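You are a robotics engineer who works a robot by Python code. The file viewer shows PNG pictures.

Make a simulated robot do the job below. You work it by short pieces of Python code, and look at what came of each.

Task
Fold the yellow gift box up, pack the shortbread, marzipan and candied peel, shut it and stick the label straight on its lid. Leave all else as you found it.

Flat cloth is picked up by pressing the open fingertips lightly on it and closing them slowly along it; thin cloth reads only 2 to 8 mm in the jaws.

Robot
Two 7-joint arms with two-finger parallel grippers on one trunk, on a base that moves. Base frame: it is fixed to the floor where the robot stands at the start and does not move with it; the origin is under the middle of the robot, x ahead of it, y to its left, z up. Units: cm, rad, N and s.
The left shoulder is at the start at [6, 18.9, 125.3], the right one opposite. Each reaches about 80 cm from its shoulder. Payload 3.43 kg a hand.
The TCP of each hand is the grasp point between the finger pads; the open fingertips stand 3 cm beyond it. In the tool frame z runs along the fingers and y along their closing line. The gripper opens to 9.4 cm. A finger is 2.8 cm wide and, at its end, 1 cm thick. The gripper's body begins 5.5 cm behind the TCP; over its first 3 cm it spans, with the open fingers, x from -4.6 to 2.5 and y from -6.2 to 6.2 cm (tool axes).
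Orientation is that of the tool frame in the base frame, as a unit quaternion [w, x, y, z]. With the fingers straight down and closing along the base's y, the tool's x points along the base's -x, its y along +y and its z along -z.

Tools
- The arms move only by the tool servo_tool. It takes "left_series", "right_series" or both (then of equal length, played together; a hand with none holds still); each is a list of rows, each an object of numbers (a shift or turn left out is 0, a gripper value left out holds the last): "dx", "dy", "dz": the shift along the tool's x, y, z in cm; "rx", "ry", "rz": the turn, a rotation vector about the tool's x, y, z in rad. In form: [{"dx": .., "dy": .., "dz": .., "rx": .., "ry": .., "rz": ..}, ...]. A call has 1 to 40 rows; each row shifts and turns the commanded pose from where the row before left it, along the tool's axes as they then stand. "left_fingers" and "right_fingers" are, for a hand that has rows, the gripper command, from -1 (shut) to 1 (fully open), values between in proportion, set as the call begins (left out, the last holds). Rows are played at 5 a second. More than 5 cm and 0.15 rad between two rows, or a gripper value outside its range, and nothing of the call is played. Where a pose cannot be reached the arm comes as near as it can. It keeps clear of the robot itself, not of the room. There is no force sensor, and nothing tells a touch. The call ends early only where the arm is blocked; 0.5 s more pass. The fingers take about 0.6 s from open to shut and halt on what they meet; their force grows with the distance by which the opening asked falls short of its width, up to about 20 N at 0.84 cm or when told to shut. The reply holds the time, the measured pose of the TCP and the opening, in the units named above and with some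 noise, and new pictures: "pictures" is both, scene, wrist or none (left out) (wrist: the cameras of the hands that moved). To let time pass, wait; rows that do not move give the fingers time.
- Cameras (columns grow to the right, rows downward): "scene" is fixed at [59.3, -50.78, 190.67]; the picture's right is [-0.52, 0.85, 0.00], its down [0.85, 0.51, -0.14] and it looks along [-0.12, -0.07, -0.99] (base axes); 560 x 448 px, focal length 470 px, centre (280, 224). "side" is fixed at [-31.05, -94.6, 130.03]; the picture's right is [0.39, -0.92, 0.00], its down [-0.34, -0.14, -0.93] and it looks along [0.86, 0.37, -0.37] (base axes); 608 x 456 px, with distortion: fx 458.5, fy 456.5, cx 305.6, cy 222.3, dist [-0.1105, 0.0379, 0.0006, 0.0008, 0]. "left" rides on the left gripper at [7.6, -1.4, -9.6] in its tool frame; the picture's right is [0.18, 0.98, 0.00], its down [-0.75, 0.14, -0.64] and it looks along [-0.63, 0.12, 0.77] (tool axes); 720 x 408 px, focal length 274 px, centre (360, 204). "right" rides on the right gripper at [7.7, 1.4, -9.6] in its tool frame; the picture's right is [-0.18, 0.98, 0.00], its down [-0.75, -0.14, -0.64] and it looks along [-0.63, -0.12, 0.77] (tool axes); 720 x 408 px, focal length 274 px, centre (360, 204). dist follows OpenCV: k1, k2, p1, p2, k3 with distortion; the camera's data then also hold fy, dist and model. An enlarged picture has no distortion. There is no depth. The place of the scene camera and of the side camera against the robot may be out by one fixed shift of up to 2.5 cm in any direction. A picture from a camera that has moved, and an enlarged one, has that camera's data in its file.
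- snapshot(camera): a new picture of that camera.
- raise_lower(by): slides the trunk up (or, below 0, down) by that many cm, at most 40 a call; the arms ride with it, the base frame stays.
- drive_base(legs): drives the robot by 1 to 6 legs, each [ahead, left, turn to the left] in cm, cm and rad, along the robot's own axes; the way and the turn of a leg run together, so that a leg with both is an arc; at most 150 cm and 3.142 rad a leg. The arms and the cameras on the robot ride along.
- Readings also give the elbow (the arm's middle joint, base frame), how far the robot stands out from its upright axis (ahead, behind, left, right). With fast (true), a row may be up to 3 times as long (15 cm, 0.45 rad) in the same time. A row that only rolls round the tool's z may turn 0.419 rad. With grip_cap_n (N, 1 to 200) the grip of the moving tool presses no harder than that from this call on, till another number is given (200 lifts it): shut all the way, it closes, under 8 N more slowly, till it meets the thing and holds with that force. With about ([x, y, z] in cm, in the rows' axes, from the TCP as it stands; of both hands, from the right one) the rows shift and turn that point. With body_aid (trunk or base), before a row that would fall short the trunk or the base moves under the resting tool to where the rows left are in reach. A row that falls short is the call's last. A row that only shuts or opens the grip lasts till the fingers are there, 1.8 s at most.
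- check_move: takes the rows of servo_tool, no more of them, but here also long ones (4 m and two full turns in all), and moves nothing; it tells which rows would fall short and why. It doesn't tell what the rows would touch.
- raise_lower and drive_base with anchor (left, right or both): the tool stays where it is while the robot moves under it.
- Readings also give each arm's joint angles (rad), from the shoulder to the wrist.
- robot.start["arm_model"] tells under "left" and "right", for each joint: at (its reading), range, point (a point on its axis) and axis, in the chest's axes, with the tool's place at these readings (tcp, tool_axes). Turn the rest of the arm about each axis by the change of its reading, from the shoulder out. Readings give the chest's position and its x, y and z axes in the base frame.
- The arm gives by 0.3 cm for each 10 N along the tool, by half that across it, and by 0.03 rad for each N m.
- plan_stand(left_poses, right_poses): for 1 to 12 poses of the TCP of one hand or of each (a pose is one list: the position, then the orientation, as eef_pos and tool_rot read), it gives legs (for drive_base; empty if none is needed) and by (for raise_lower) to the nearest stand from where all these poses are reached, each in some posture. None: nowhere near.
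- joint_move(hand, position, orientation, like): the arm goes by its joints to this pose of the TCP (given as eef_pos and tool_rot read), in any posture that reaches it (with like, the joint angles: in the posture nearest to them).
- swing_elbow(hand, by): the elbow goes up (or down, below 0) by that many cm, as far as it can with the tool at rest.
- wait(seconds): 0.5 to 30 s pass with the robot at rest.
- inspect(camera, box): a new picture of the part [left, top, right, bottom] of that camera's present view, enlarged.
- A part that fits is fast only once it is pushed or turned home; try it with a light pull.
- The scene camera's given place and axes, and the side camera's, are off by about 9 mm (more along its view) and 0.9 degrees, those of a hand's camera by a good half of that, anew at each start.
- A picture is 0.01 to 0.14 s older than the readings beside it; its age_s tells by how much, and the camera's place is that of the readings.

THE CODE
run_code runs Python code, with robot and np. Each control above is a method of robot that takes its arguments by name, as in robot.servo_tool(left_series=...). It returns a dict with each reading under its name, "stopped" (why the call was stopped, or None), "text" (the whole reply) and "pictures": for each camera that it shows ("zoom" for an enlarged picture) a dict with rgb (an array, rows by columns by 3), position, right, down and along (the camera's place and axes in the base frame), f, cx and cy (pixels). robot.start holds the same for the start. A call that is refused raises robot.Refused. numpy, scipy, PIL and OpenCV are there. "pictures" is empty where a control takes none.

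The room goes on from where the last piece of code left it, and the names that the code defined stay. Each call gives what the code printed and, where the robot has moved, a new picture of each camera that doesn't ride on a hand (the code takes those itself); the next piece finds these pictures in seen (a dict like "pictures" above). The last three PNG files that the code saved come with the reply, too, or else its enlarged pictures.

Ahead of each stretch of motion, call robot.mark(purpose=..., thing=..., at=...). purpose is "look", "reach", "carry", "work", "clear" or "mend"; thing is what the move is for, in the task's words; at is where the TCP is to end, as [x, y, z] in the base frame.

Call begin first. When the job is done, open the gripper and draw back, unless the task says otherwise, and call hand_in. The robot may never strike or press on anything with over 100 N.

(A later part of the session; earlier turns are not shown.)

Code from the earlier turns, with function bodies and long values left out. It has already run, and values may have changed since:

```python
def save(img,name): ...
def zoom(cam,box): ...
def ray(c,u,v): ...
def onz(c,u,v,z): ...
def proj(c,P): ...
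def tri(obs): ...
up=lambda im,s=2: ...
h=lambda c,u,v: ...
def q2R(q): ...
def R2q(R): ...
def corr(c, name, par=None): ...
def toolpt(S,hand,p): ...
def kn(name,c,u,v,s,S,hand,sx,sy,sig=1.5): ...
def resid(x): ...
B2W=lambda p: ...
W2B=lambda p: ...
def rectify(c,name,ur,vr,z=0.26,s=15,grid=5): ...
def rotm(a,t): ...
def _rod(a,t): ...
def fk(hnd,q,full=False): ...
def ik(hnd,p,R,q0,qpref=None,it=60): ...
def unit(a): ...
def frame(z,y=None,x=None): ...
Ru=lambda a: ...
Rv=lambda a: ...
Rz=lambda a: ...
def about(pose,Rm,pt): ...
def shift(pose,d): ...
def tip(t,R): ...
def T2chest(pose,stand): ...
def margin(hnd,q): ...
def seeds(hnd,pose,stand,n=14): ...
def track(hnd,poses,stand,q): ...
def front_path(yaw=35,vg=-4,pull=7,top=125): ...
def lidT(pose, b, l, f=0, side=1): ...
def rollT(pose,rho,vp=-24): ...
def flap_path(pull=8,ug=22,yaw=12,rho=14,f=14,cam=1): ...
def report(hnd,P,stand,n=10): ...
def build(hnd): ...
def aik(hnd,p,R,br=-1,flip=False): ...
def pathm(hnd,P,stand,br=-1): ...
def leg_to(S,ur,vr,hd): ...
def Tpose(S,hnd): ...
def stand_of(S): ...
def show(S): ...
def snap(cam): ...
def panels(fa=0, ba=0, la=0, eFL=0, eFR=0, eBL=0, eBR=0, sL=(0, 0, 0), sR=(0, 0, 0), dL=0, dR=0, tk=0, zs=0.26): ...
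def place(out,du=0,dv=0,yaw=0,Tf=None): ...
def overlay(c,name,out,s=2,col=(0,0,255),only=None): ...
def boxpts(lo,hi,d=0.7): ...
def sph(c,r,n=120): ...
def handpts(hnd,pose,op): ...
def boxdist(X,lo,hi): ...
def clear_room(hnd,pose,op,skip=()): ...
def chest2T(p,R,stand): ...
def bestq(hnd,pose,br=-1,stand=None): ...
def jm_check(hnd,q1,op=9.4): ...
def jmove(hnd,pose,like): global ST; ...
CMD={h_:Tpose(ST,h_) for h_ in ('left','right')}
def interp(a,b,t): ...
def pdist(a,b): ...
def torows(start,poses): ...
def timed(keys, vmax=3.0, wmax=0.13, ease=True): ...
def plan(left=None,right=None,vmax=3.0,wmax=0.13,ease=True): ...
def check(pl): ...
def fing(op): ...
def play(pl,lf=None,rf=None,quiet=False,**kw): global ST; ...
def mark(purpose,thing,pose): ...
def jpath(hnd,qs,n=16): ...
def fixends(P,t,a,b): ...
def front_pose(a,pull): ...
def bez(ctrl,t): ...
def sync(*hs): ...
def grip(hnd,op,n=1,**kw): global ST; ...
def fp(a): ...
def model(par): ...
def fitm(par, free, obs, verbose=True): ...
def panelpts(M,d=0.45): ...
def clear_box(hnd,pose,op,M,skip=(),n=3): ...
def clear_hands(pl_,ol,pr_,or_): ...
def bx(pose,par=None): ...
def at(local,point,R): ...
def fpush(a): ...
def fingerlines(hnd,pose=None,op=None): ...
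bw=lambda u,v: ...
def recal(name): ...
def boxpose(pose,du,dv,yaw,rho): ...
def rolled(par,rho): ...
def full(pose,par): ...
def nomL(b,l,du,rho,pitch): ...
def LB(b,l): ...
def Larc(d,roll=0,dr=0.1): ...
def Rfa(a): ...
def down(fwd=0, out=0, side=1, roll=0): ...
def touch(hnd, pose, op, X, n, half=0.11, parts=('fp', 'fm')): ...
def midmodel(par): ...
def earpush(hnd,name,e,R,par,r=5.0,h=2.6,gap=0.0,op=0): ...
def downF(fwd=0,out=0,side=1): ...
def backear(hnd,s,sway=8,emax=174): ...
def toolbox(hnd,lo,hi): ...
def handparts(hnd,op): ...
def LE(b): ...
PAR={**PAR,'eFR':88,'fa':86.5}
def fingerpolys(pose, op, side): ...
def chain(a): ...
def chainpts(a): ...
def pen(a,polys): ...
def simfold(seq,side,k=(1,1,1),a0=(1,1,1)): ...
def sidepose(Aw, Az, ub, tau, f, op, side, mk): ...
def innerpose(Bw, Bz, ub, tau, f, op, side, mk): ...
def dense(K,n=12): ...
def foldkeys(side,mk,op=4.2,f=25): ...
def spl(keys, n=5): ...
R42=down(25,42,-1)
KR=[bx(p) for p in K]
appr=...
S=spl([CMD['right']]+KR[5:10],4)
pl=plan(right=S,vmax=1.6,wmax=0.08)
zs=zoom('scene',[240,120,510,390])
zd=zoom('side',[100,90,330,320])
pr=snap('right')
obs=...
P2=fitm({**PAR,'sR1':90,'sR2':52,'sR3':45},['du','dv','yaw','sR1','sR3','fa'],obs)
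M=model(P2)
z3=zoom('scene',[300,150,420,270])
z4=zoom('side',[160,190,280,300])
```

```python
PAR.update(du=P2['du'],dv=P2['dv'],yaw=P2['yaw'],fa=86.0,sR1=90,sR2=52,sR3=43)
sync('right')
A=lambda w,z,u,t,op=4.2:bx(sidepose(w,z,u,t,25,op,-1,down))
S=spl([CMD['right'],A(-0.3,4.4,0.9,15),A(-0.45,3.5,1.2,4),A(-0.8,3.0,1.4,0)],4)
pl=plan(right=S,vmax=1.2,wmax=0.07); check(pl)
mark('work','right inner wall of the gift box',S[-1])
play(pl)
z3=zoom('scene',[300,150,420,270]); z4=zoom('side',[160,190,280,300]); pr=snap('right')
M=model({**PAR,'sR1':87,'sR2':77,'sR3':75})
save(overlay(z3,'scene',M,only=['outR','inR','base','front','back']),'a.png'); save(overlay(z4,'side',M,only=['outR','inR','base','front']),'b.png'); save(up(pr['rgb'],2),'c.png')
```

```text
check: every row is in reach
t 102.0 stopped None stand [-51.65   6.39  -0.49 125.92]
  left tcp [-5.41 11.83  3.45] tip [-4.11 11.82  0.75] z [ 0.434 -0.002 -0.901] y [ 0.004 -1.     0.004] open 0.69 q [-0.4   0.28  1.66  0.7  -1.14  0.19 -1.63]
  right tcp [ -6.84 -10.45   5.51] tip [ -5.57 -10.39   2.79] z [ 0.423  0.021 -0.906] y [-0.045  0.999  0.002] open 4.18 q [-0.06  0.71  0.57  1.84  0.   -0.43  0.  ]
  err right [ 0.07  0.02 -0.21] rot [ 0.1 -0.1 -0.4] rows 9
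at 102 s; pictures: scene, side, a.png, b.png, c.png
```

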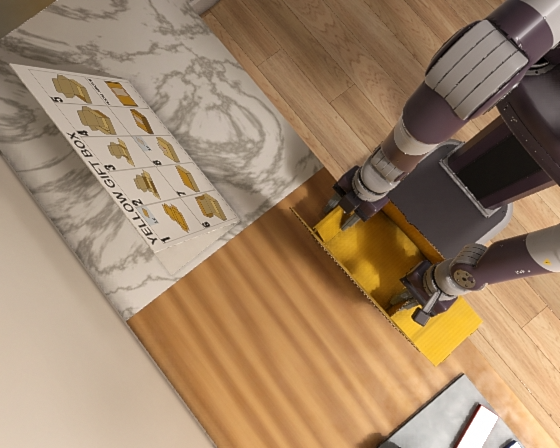

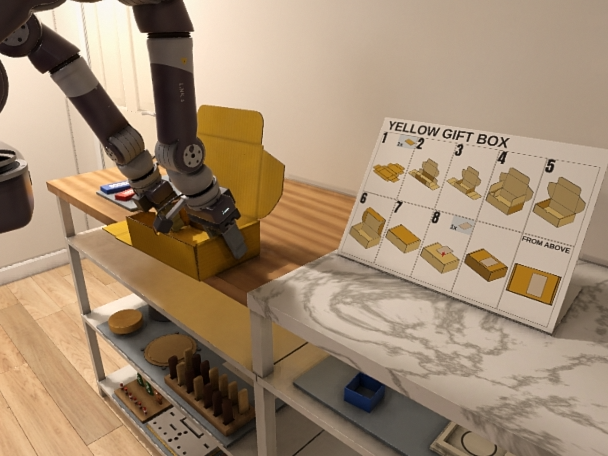

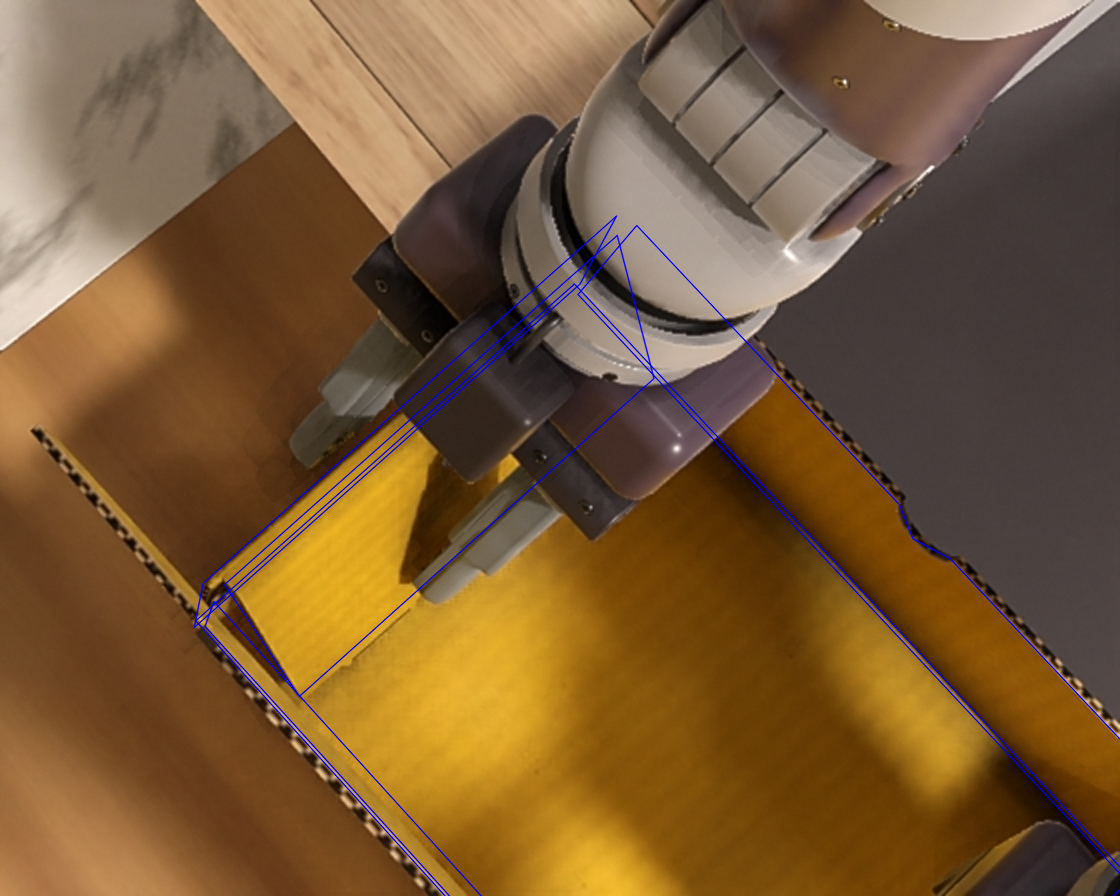

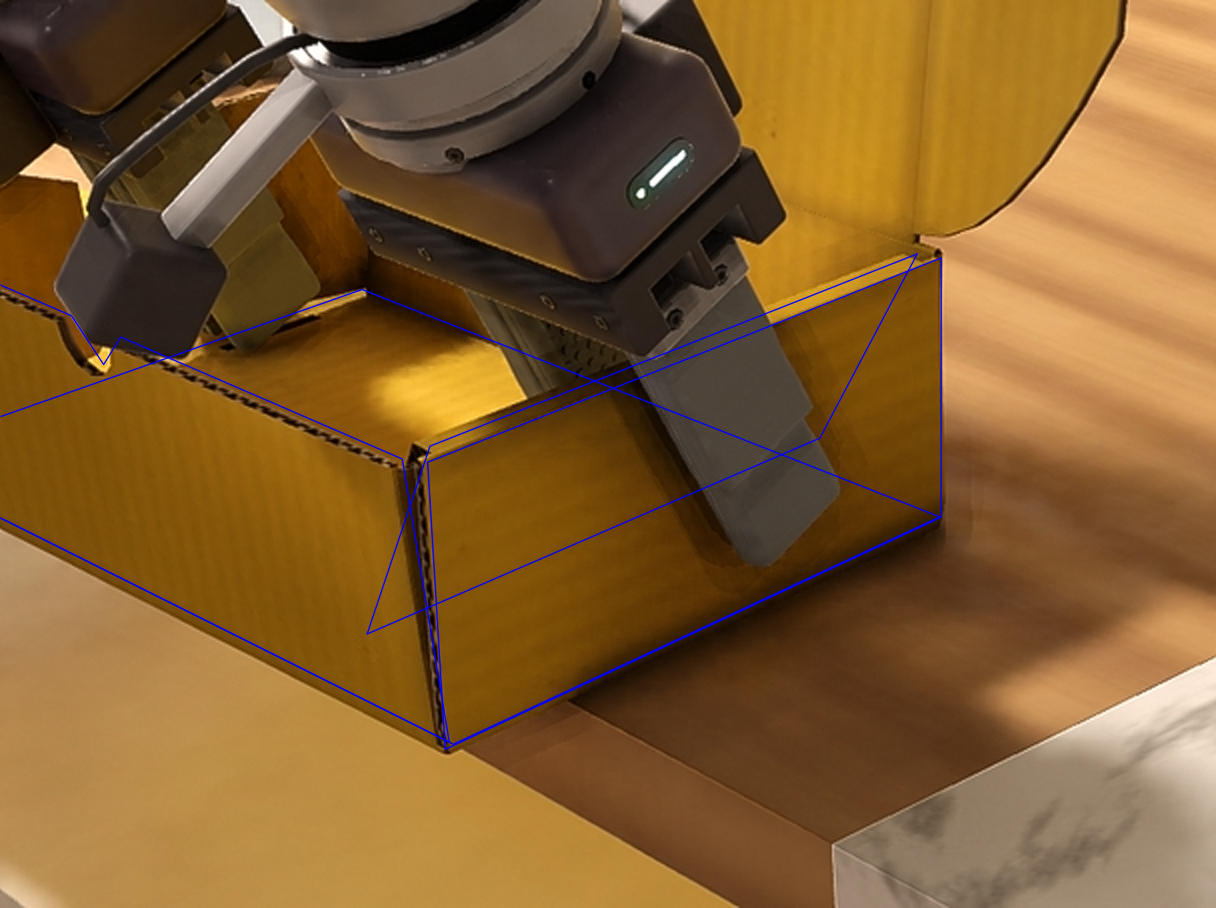

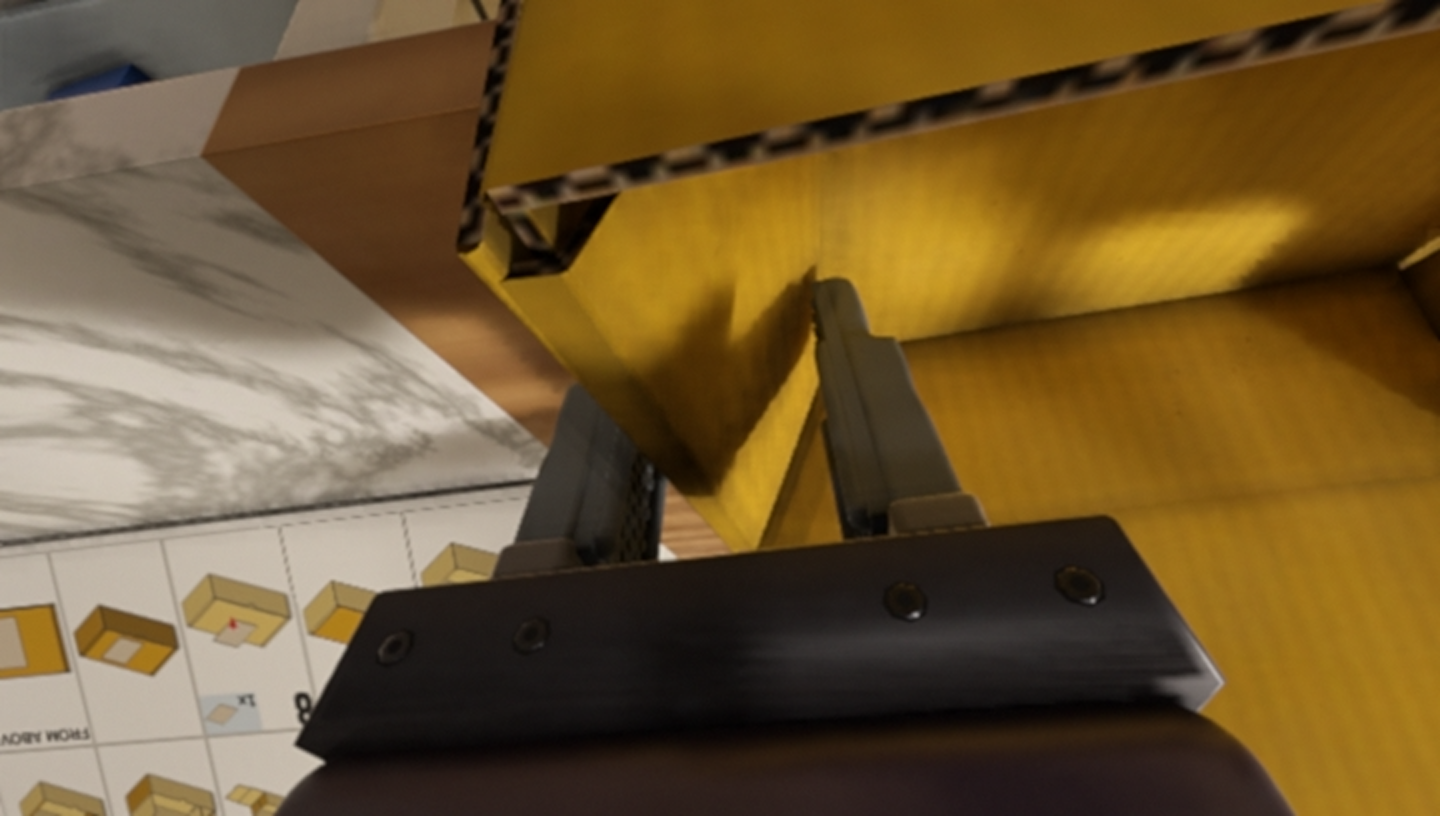

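```python
sync('right')
PIN=lambda w,z,u=1.4,f=25:bx(tip([u,-(11.8-w),z],down(f,0,-1)))
Mi=midmodel({**PAR,'sR1':90,'sR2':90,'sR3':90})
print(clear_box('right',PIN(0.3,1.8),1.2,Mi,skip=(('f','inR'),('f','outR')),n=5),clear_hands(CMD['left'],0.7,PIN(0.3,1.8),1.2))
pl={'right':[PIN(0.55,2.65),PIN(0.3,2.45),PIN(0.3,2.25),PIN(0.3,2.1),PIN(0.3,2.1)]}
mark('work','right inner wall of the gift box',pl['right'][-1])
play(pl,rf=0,grip_cap_n=14)
z3=zoom('scene',[300,150,420,270]); z4=zoom('side',[160,190,280,300]); pr=snap('right'); plf=snap('left')
save(up(z3['rgb'],2),'a.png'); save(up(plf['rgb'],2),'b.png'); save(up(pr['rgb'],2),'c.png')
```

```text
[(0.1, 'fm', 'eBR'), (0.4, 'fm', 'eFR'), (0.8, 'fp', 'eFR'), (1.1, 'fm', 'base'), (1.1, 'fp', 'base')] (13.0, 'body', 'body')
t 103.1 stopped None stand [-51.85   6.33  -0.49 125.92]
  left tcp [-5.66 11.75  3.53] tip [-4.35 11.73  0.83] z [ 0.436 -0.007 -0.9  ] y [-0.005 -1.     0.006] open 0.69 q [-0.4   0.28  1.66  0.7  -1.14  0.18 -1.63]
  right tcp [ -6.86 -11.21   5.01] tip [ -5.59 -11.14   2.29] z [ 0.423  0.025 -0.906] y [-0.055  0.998  0.001] open 2.2 q [-0.03  0.72  0.58  1.83 -0.04 -0.43  0.01]
  err right [0.   0.25 0.19] rot [ 0.1 -0.1  0.2] rows 5
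at 103 s; pictures: scene, side, a.png, b.png, c.png
```

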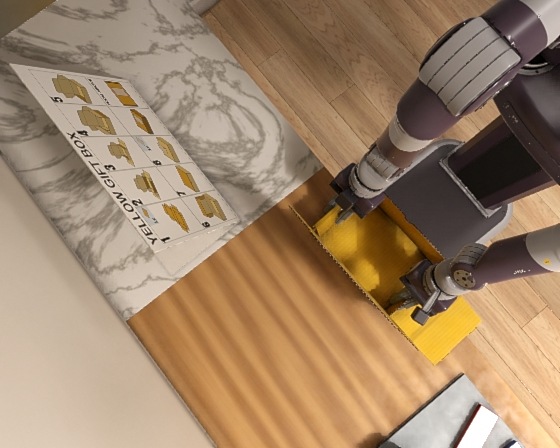

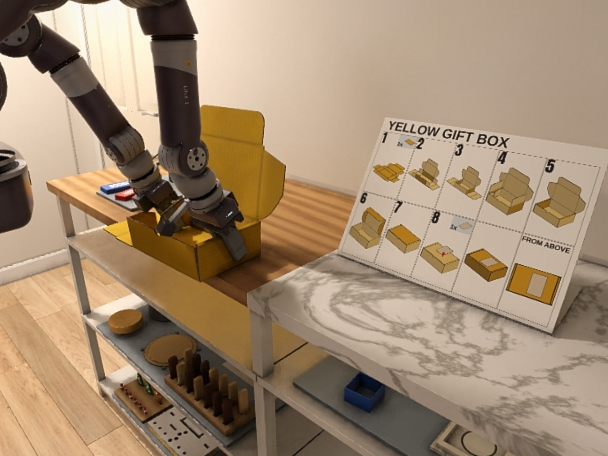

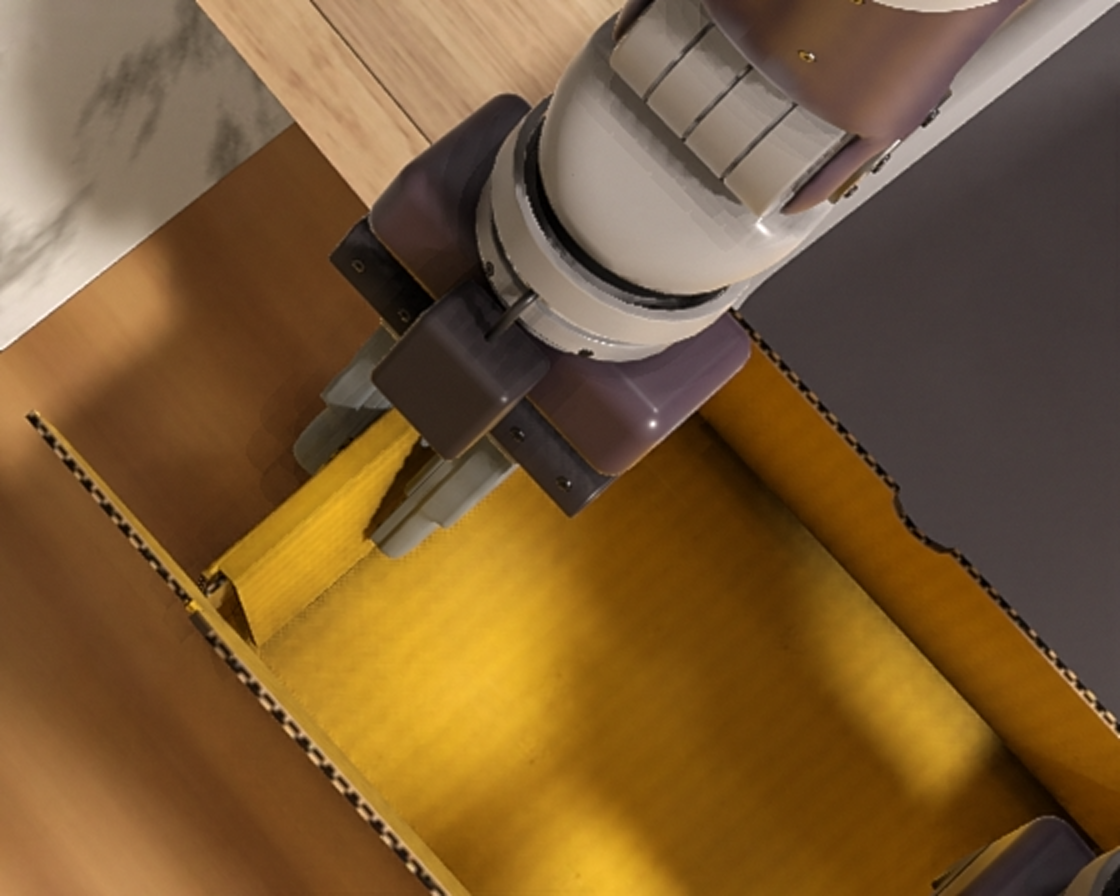

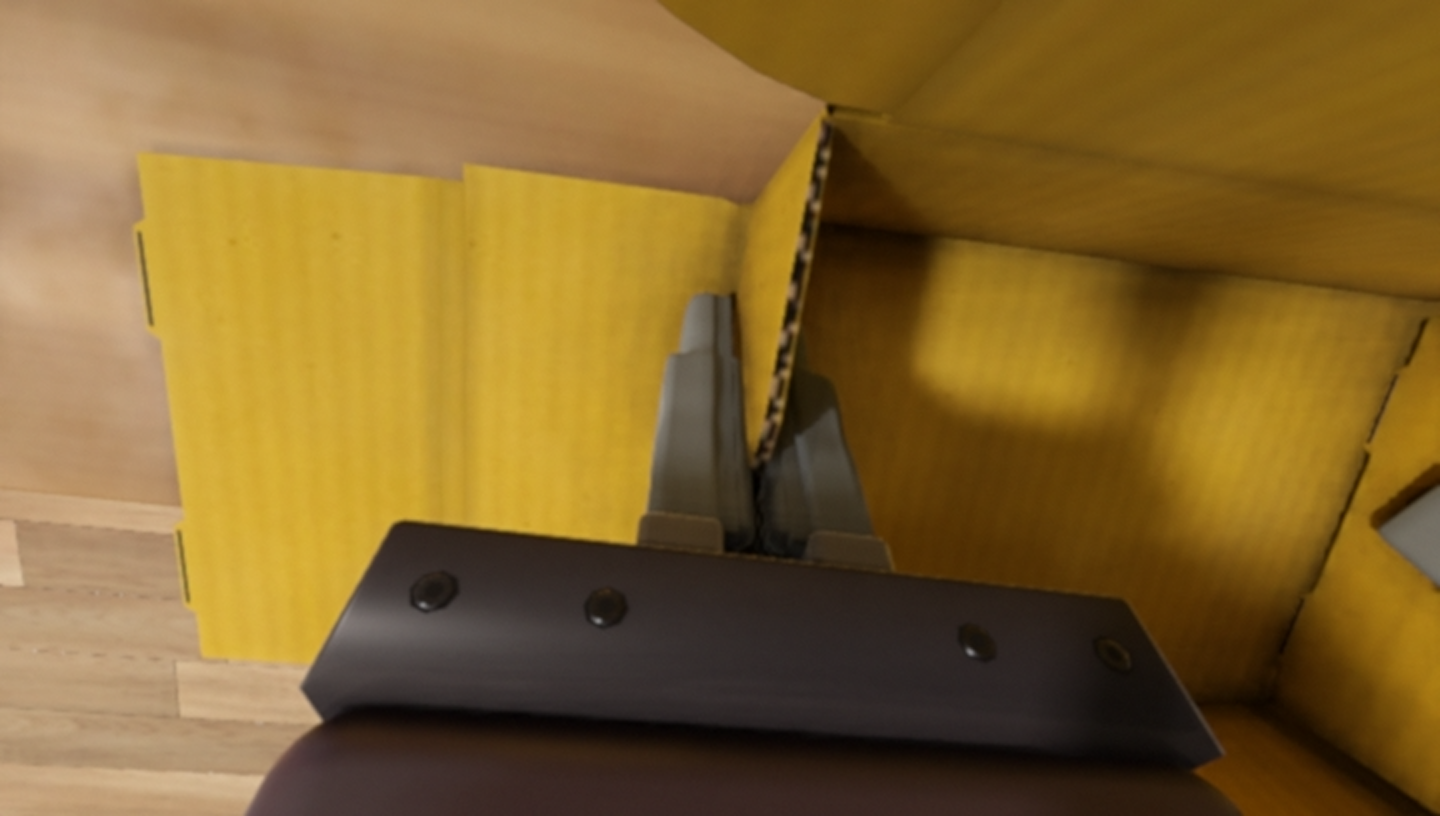

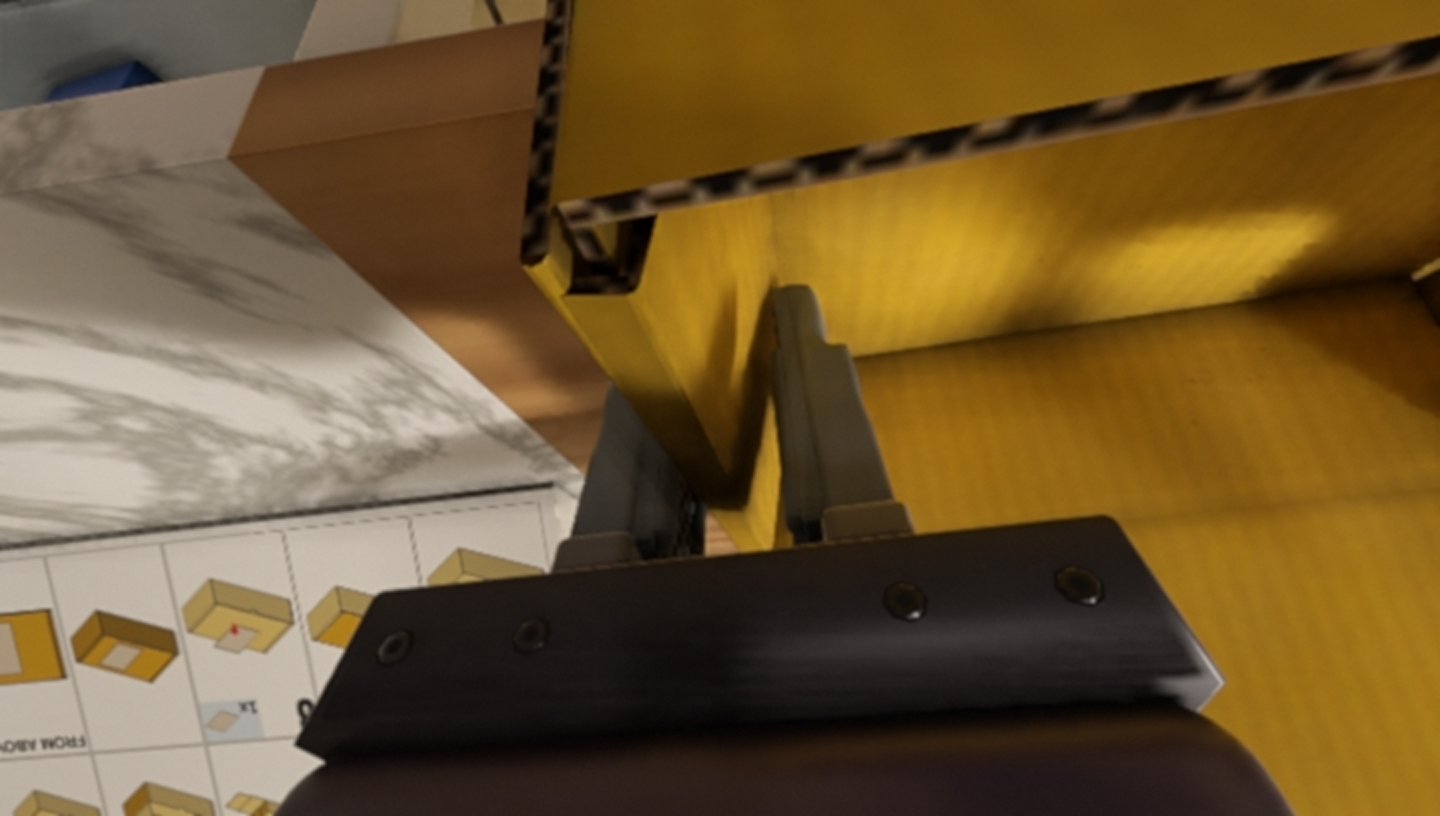

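```python
zl=zoom('left',[560,120,720,380]); save(up(zl['rgb'],2),'a.png'); print(zl['rgb'].shape)
zr=zoom('right',[240,60,460,290]); save(up(zr['rgb'],2),'b.png')
r_=robot.snapshot(camera='side'); print({k:v for k,v in r_.items() if 'open' in k}); print(r_['text'][:600])
```

```text
(408, 720, 3)
{}
taken
at 103 s; pictures: a.png, b.png
```

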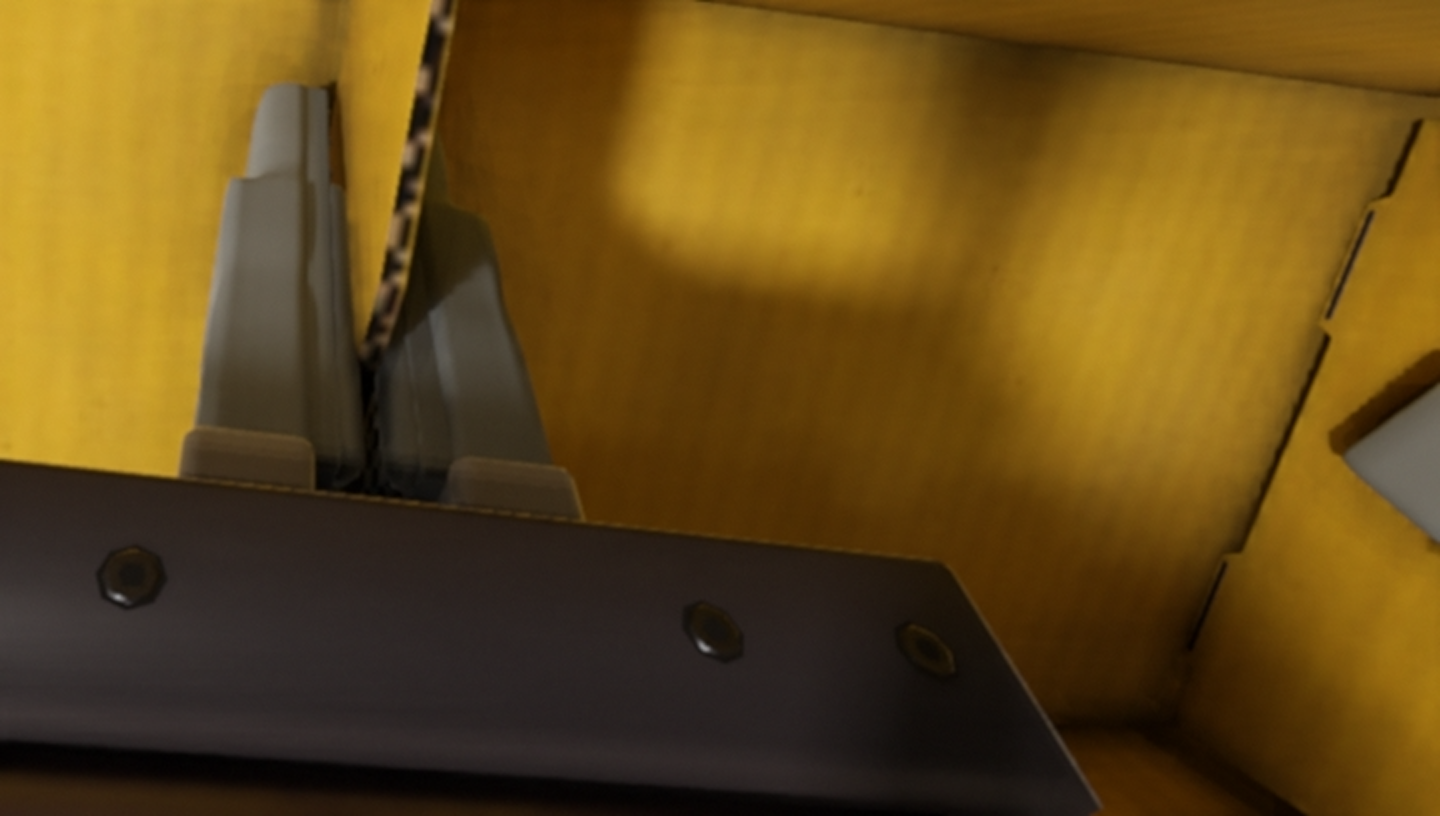

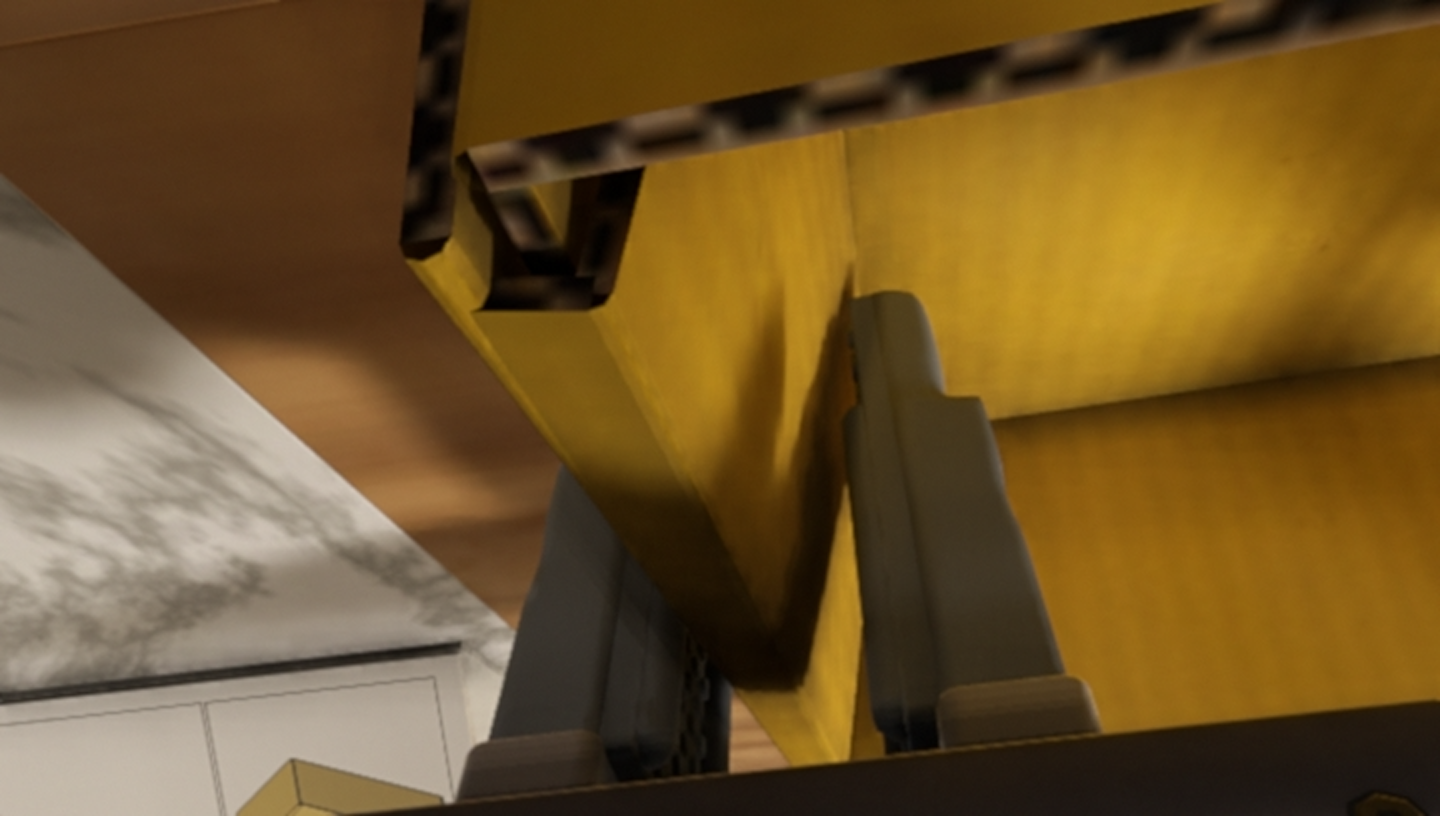

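```python
PIN=lambda w,z,u=1.4,f=25,t=0:bx(tip([u,-(11.8-w),z],down(f,t,-1)))
pl={'right':[PIN(0.3,2.25,t=1.5),PIN(0.3,2.4,t=3.5),PIN(0.3,2.45,t=5),PIN(0.3,2.45,t=5)]}
mark('work','right inner wall of the gift box',pl['right'][-1])
play(pl,rf=0,grip_cap_n=200)
z3=zoom('scene',[300,150,420,270]); zl=zoom('left',[560,120,720,380]); zr=zoom('right',[240,60,460,290])
save(up(z3['rgb'],2),'a.png'); save(up(zl['rgb'],2),'b.png'); save(up(zr['rgb'],2),'c.png')
```

```text
t 104.3 stopped None stand [-51.81   6.33  -0.49 125.9 ]
  left tcp [-5.68 11.77  3.53] tip [-4.37 11.74  0.83] z [ 0.436 -0.008 -0.9  ] y [-0.007 -1.     0.005] open 0.69 q [-0.4   0.28  1.66  0.7  -1.15  0.18 -1.63]
  right tcp [ -6.81 -11.6    5.05] tip [ -5.57 -11.34   2.33] z [ 0.415  0.087 -0.906] y [-0.054  0.996  0.071] open 1.48 q [ 0.02  0.73  0.56  1.84 -0.24 -0.43  0.18]
  err right [ 0.04  0.11 -0.11] rot [-0.9  0.1  0.2] rows 4
at 104 s; pictures: scene, side, a.png, b.png, c.png
```

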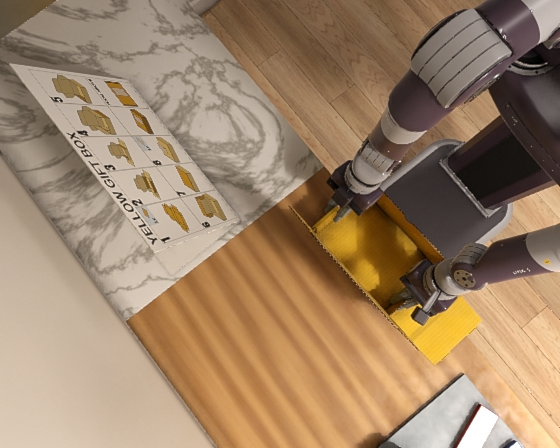

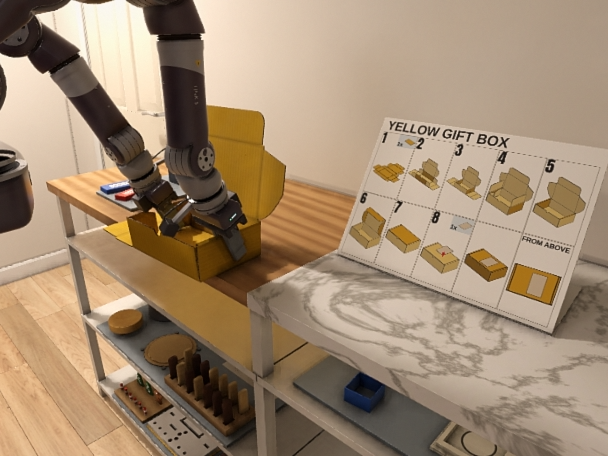

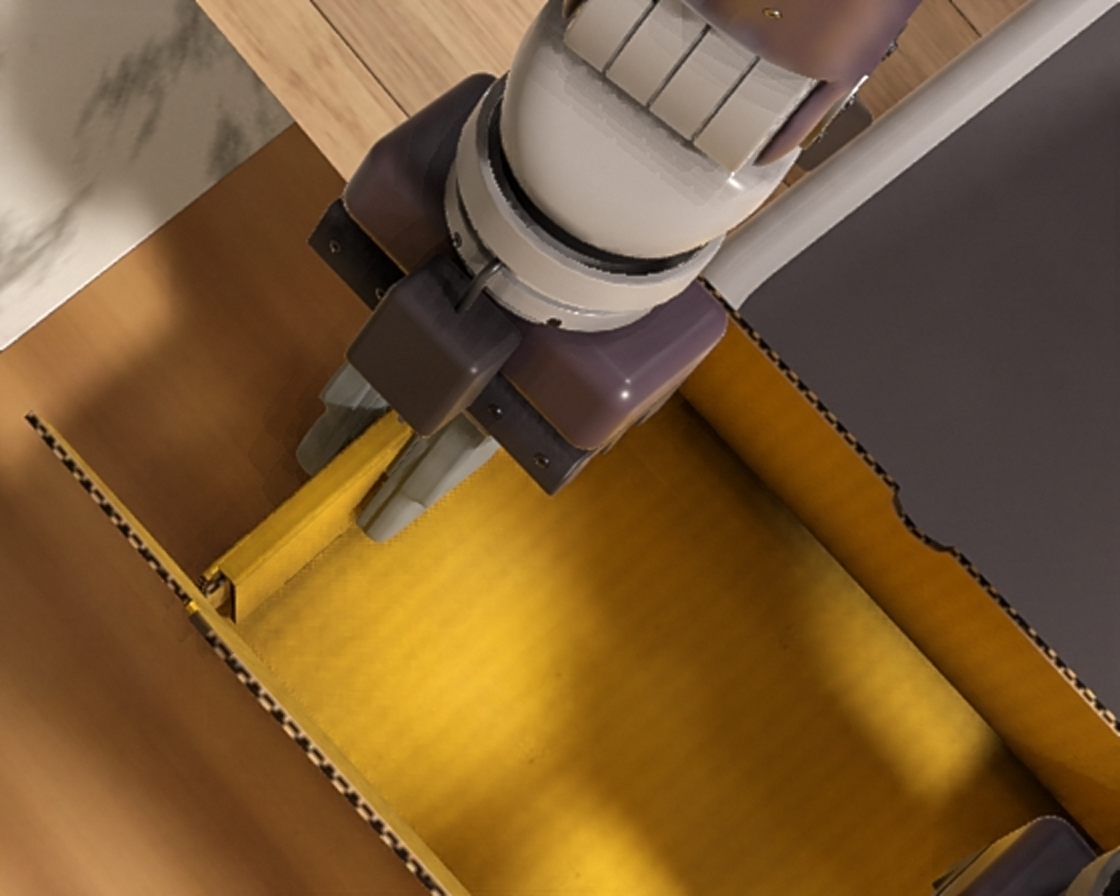

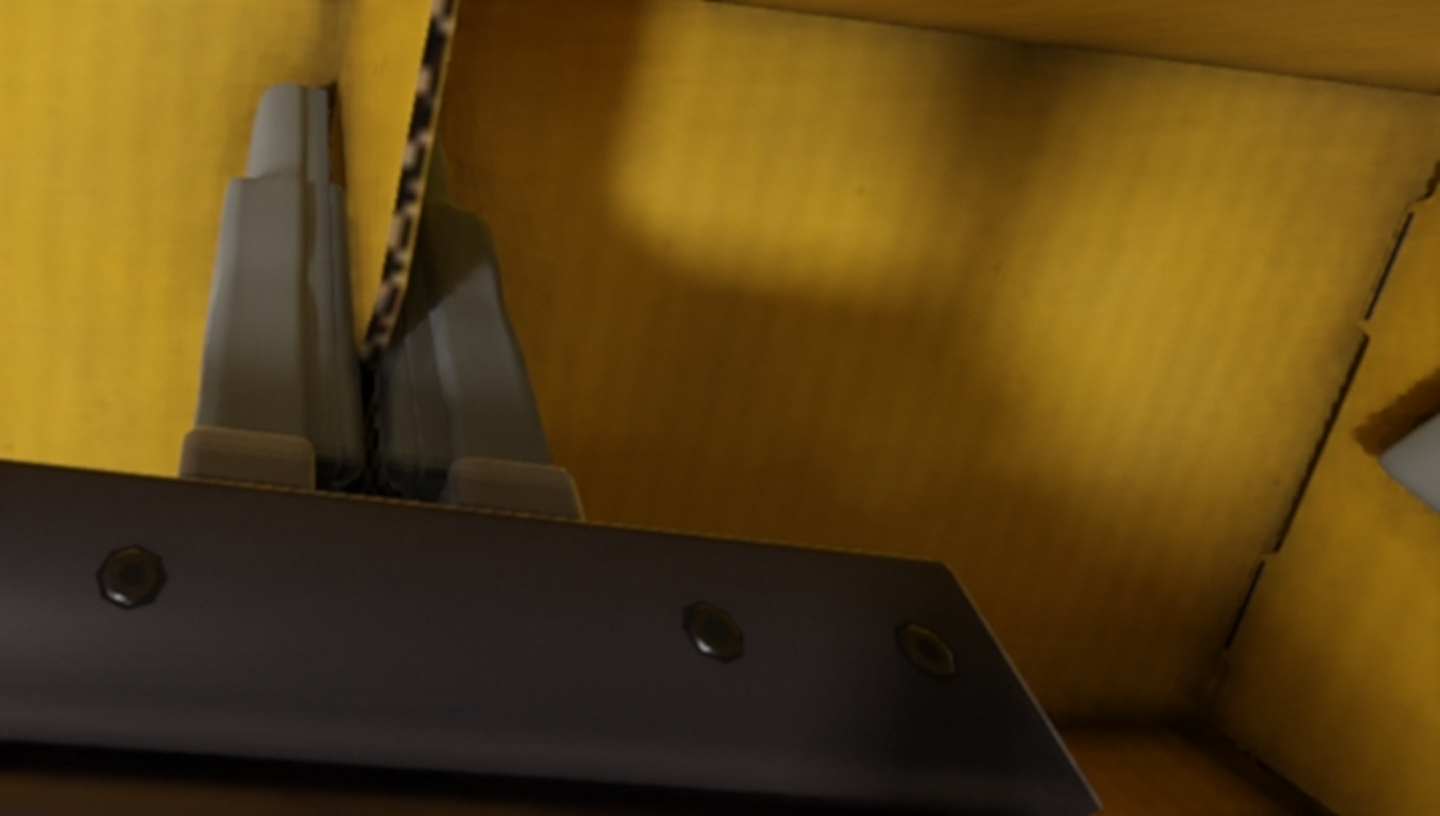

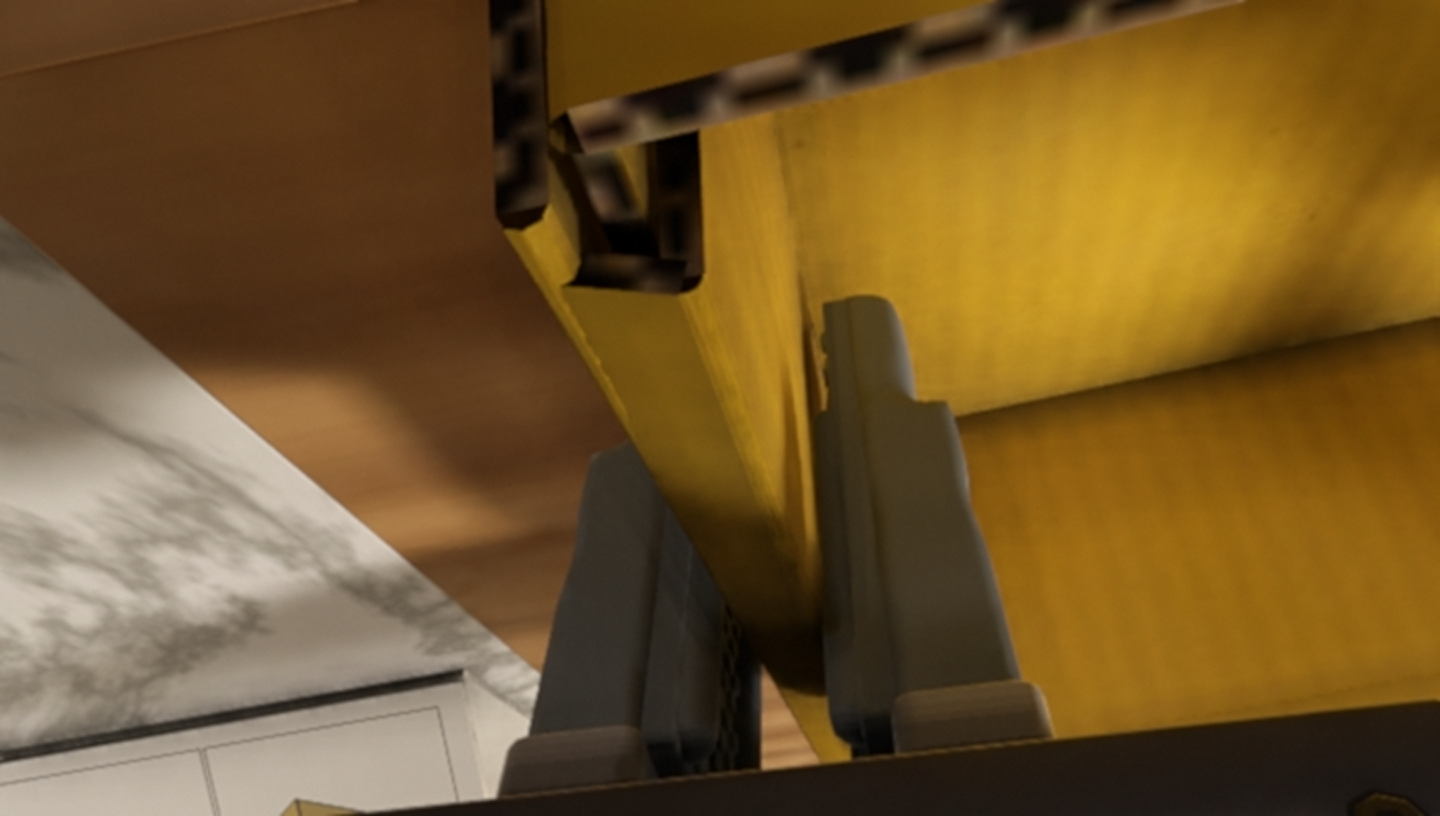

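```python
pl={'right':[PIN(0.2,2.5,t=2.5),PIN(0.05,2.55,t=0),PIN(-0.1,2.55,t=-2.5),PIN(-0.25,2.55,t=-5),PIN(-0.25,2.55,t=-5)]}
mark('work','right inner wall of the gift box',pl['right'][-1])
play(pl)
z3=zoom('scene',[300,150,420,270]); zl=zoom('left',[660,140,720,380]); zr=zoom('right',[240,60,460,290])
save(up(z3['rgb'],2),'a.png'); save(up(zl['rgb'],2),'b.png'); save(up(zr['rgb'],2),'c.png')
```

```text
t 105.5 stopped None stand [-51.8    6.23  -0.5  125.86]
  left tcp [-5.66 11.72  3.53] tip [-4.34 11.7   0.83] z [ 0.438 -0.007 -0.899] y [-0.005 -1.     0.005] open 0.69 q [-0.4   0.28  1.66  0.7  -1.15  0.18 -1.63]
  right tcp [ -6.8  -11.73   5.27] tip [ -5.53 -11.86   2.55] z [ 0.422 -0.045 -0.906] y [-0.051  0.996 -0.073] open 1.47 q [-0.06  0.71  0.58  1.83  0.17 -0.42 -0.18]
  err right [0.05 0.05 0.01] rot [ 0.8  0.2 -0. ] rows 5
at 106 s; pictures: scene, side, a.png, b.png, c.png
```

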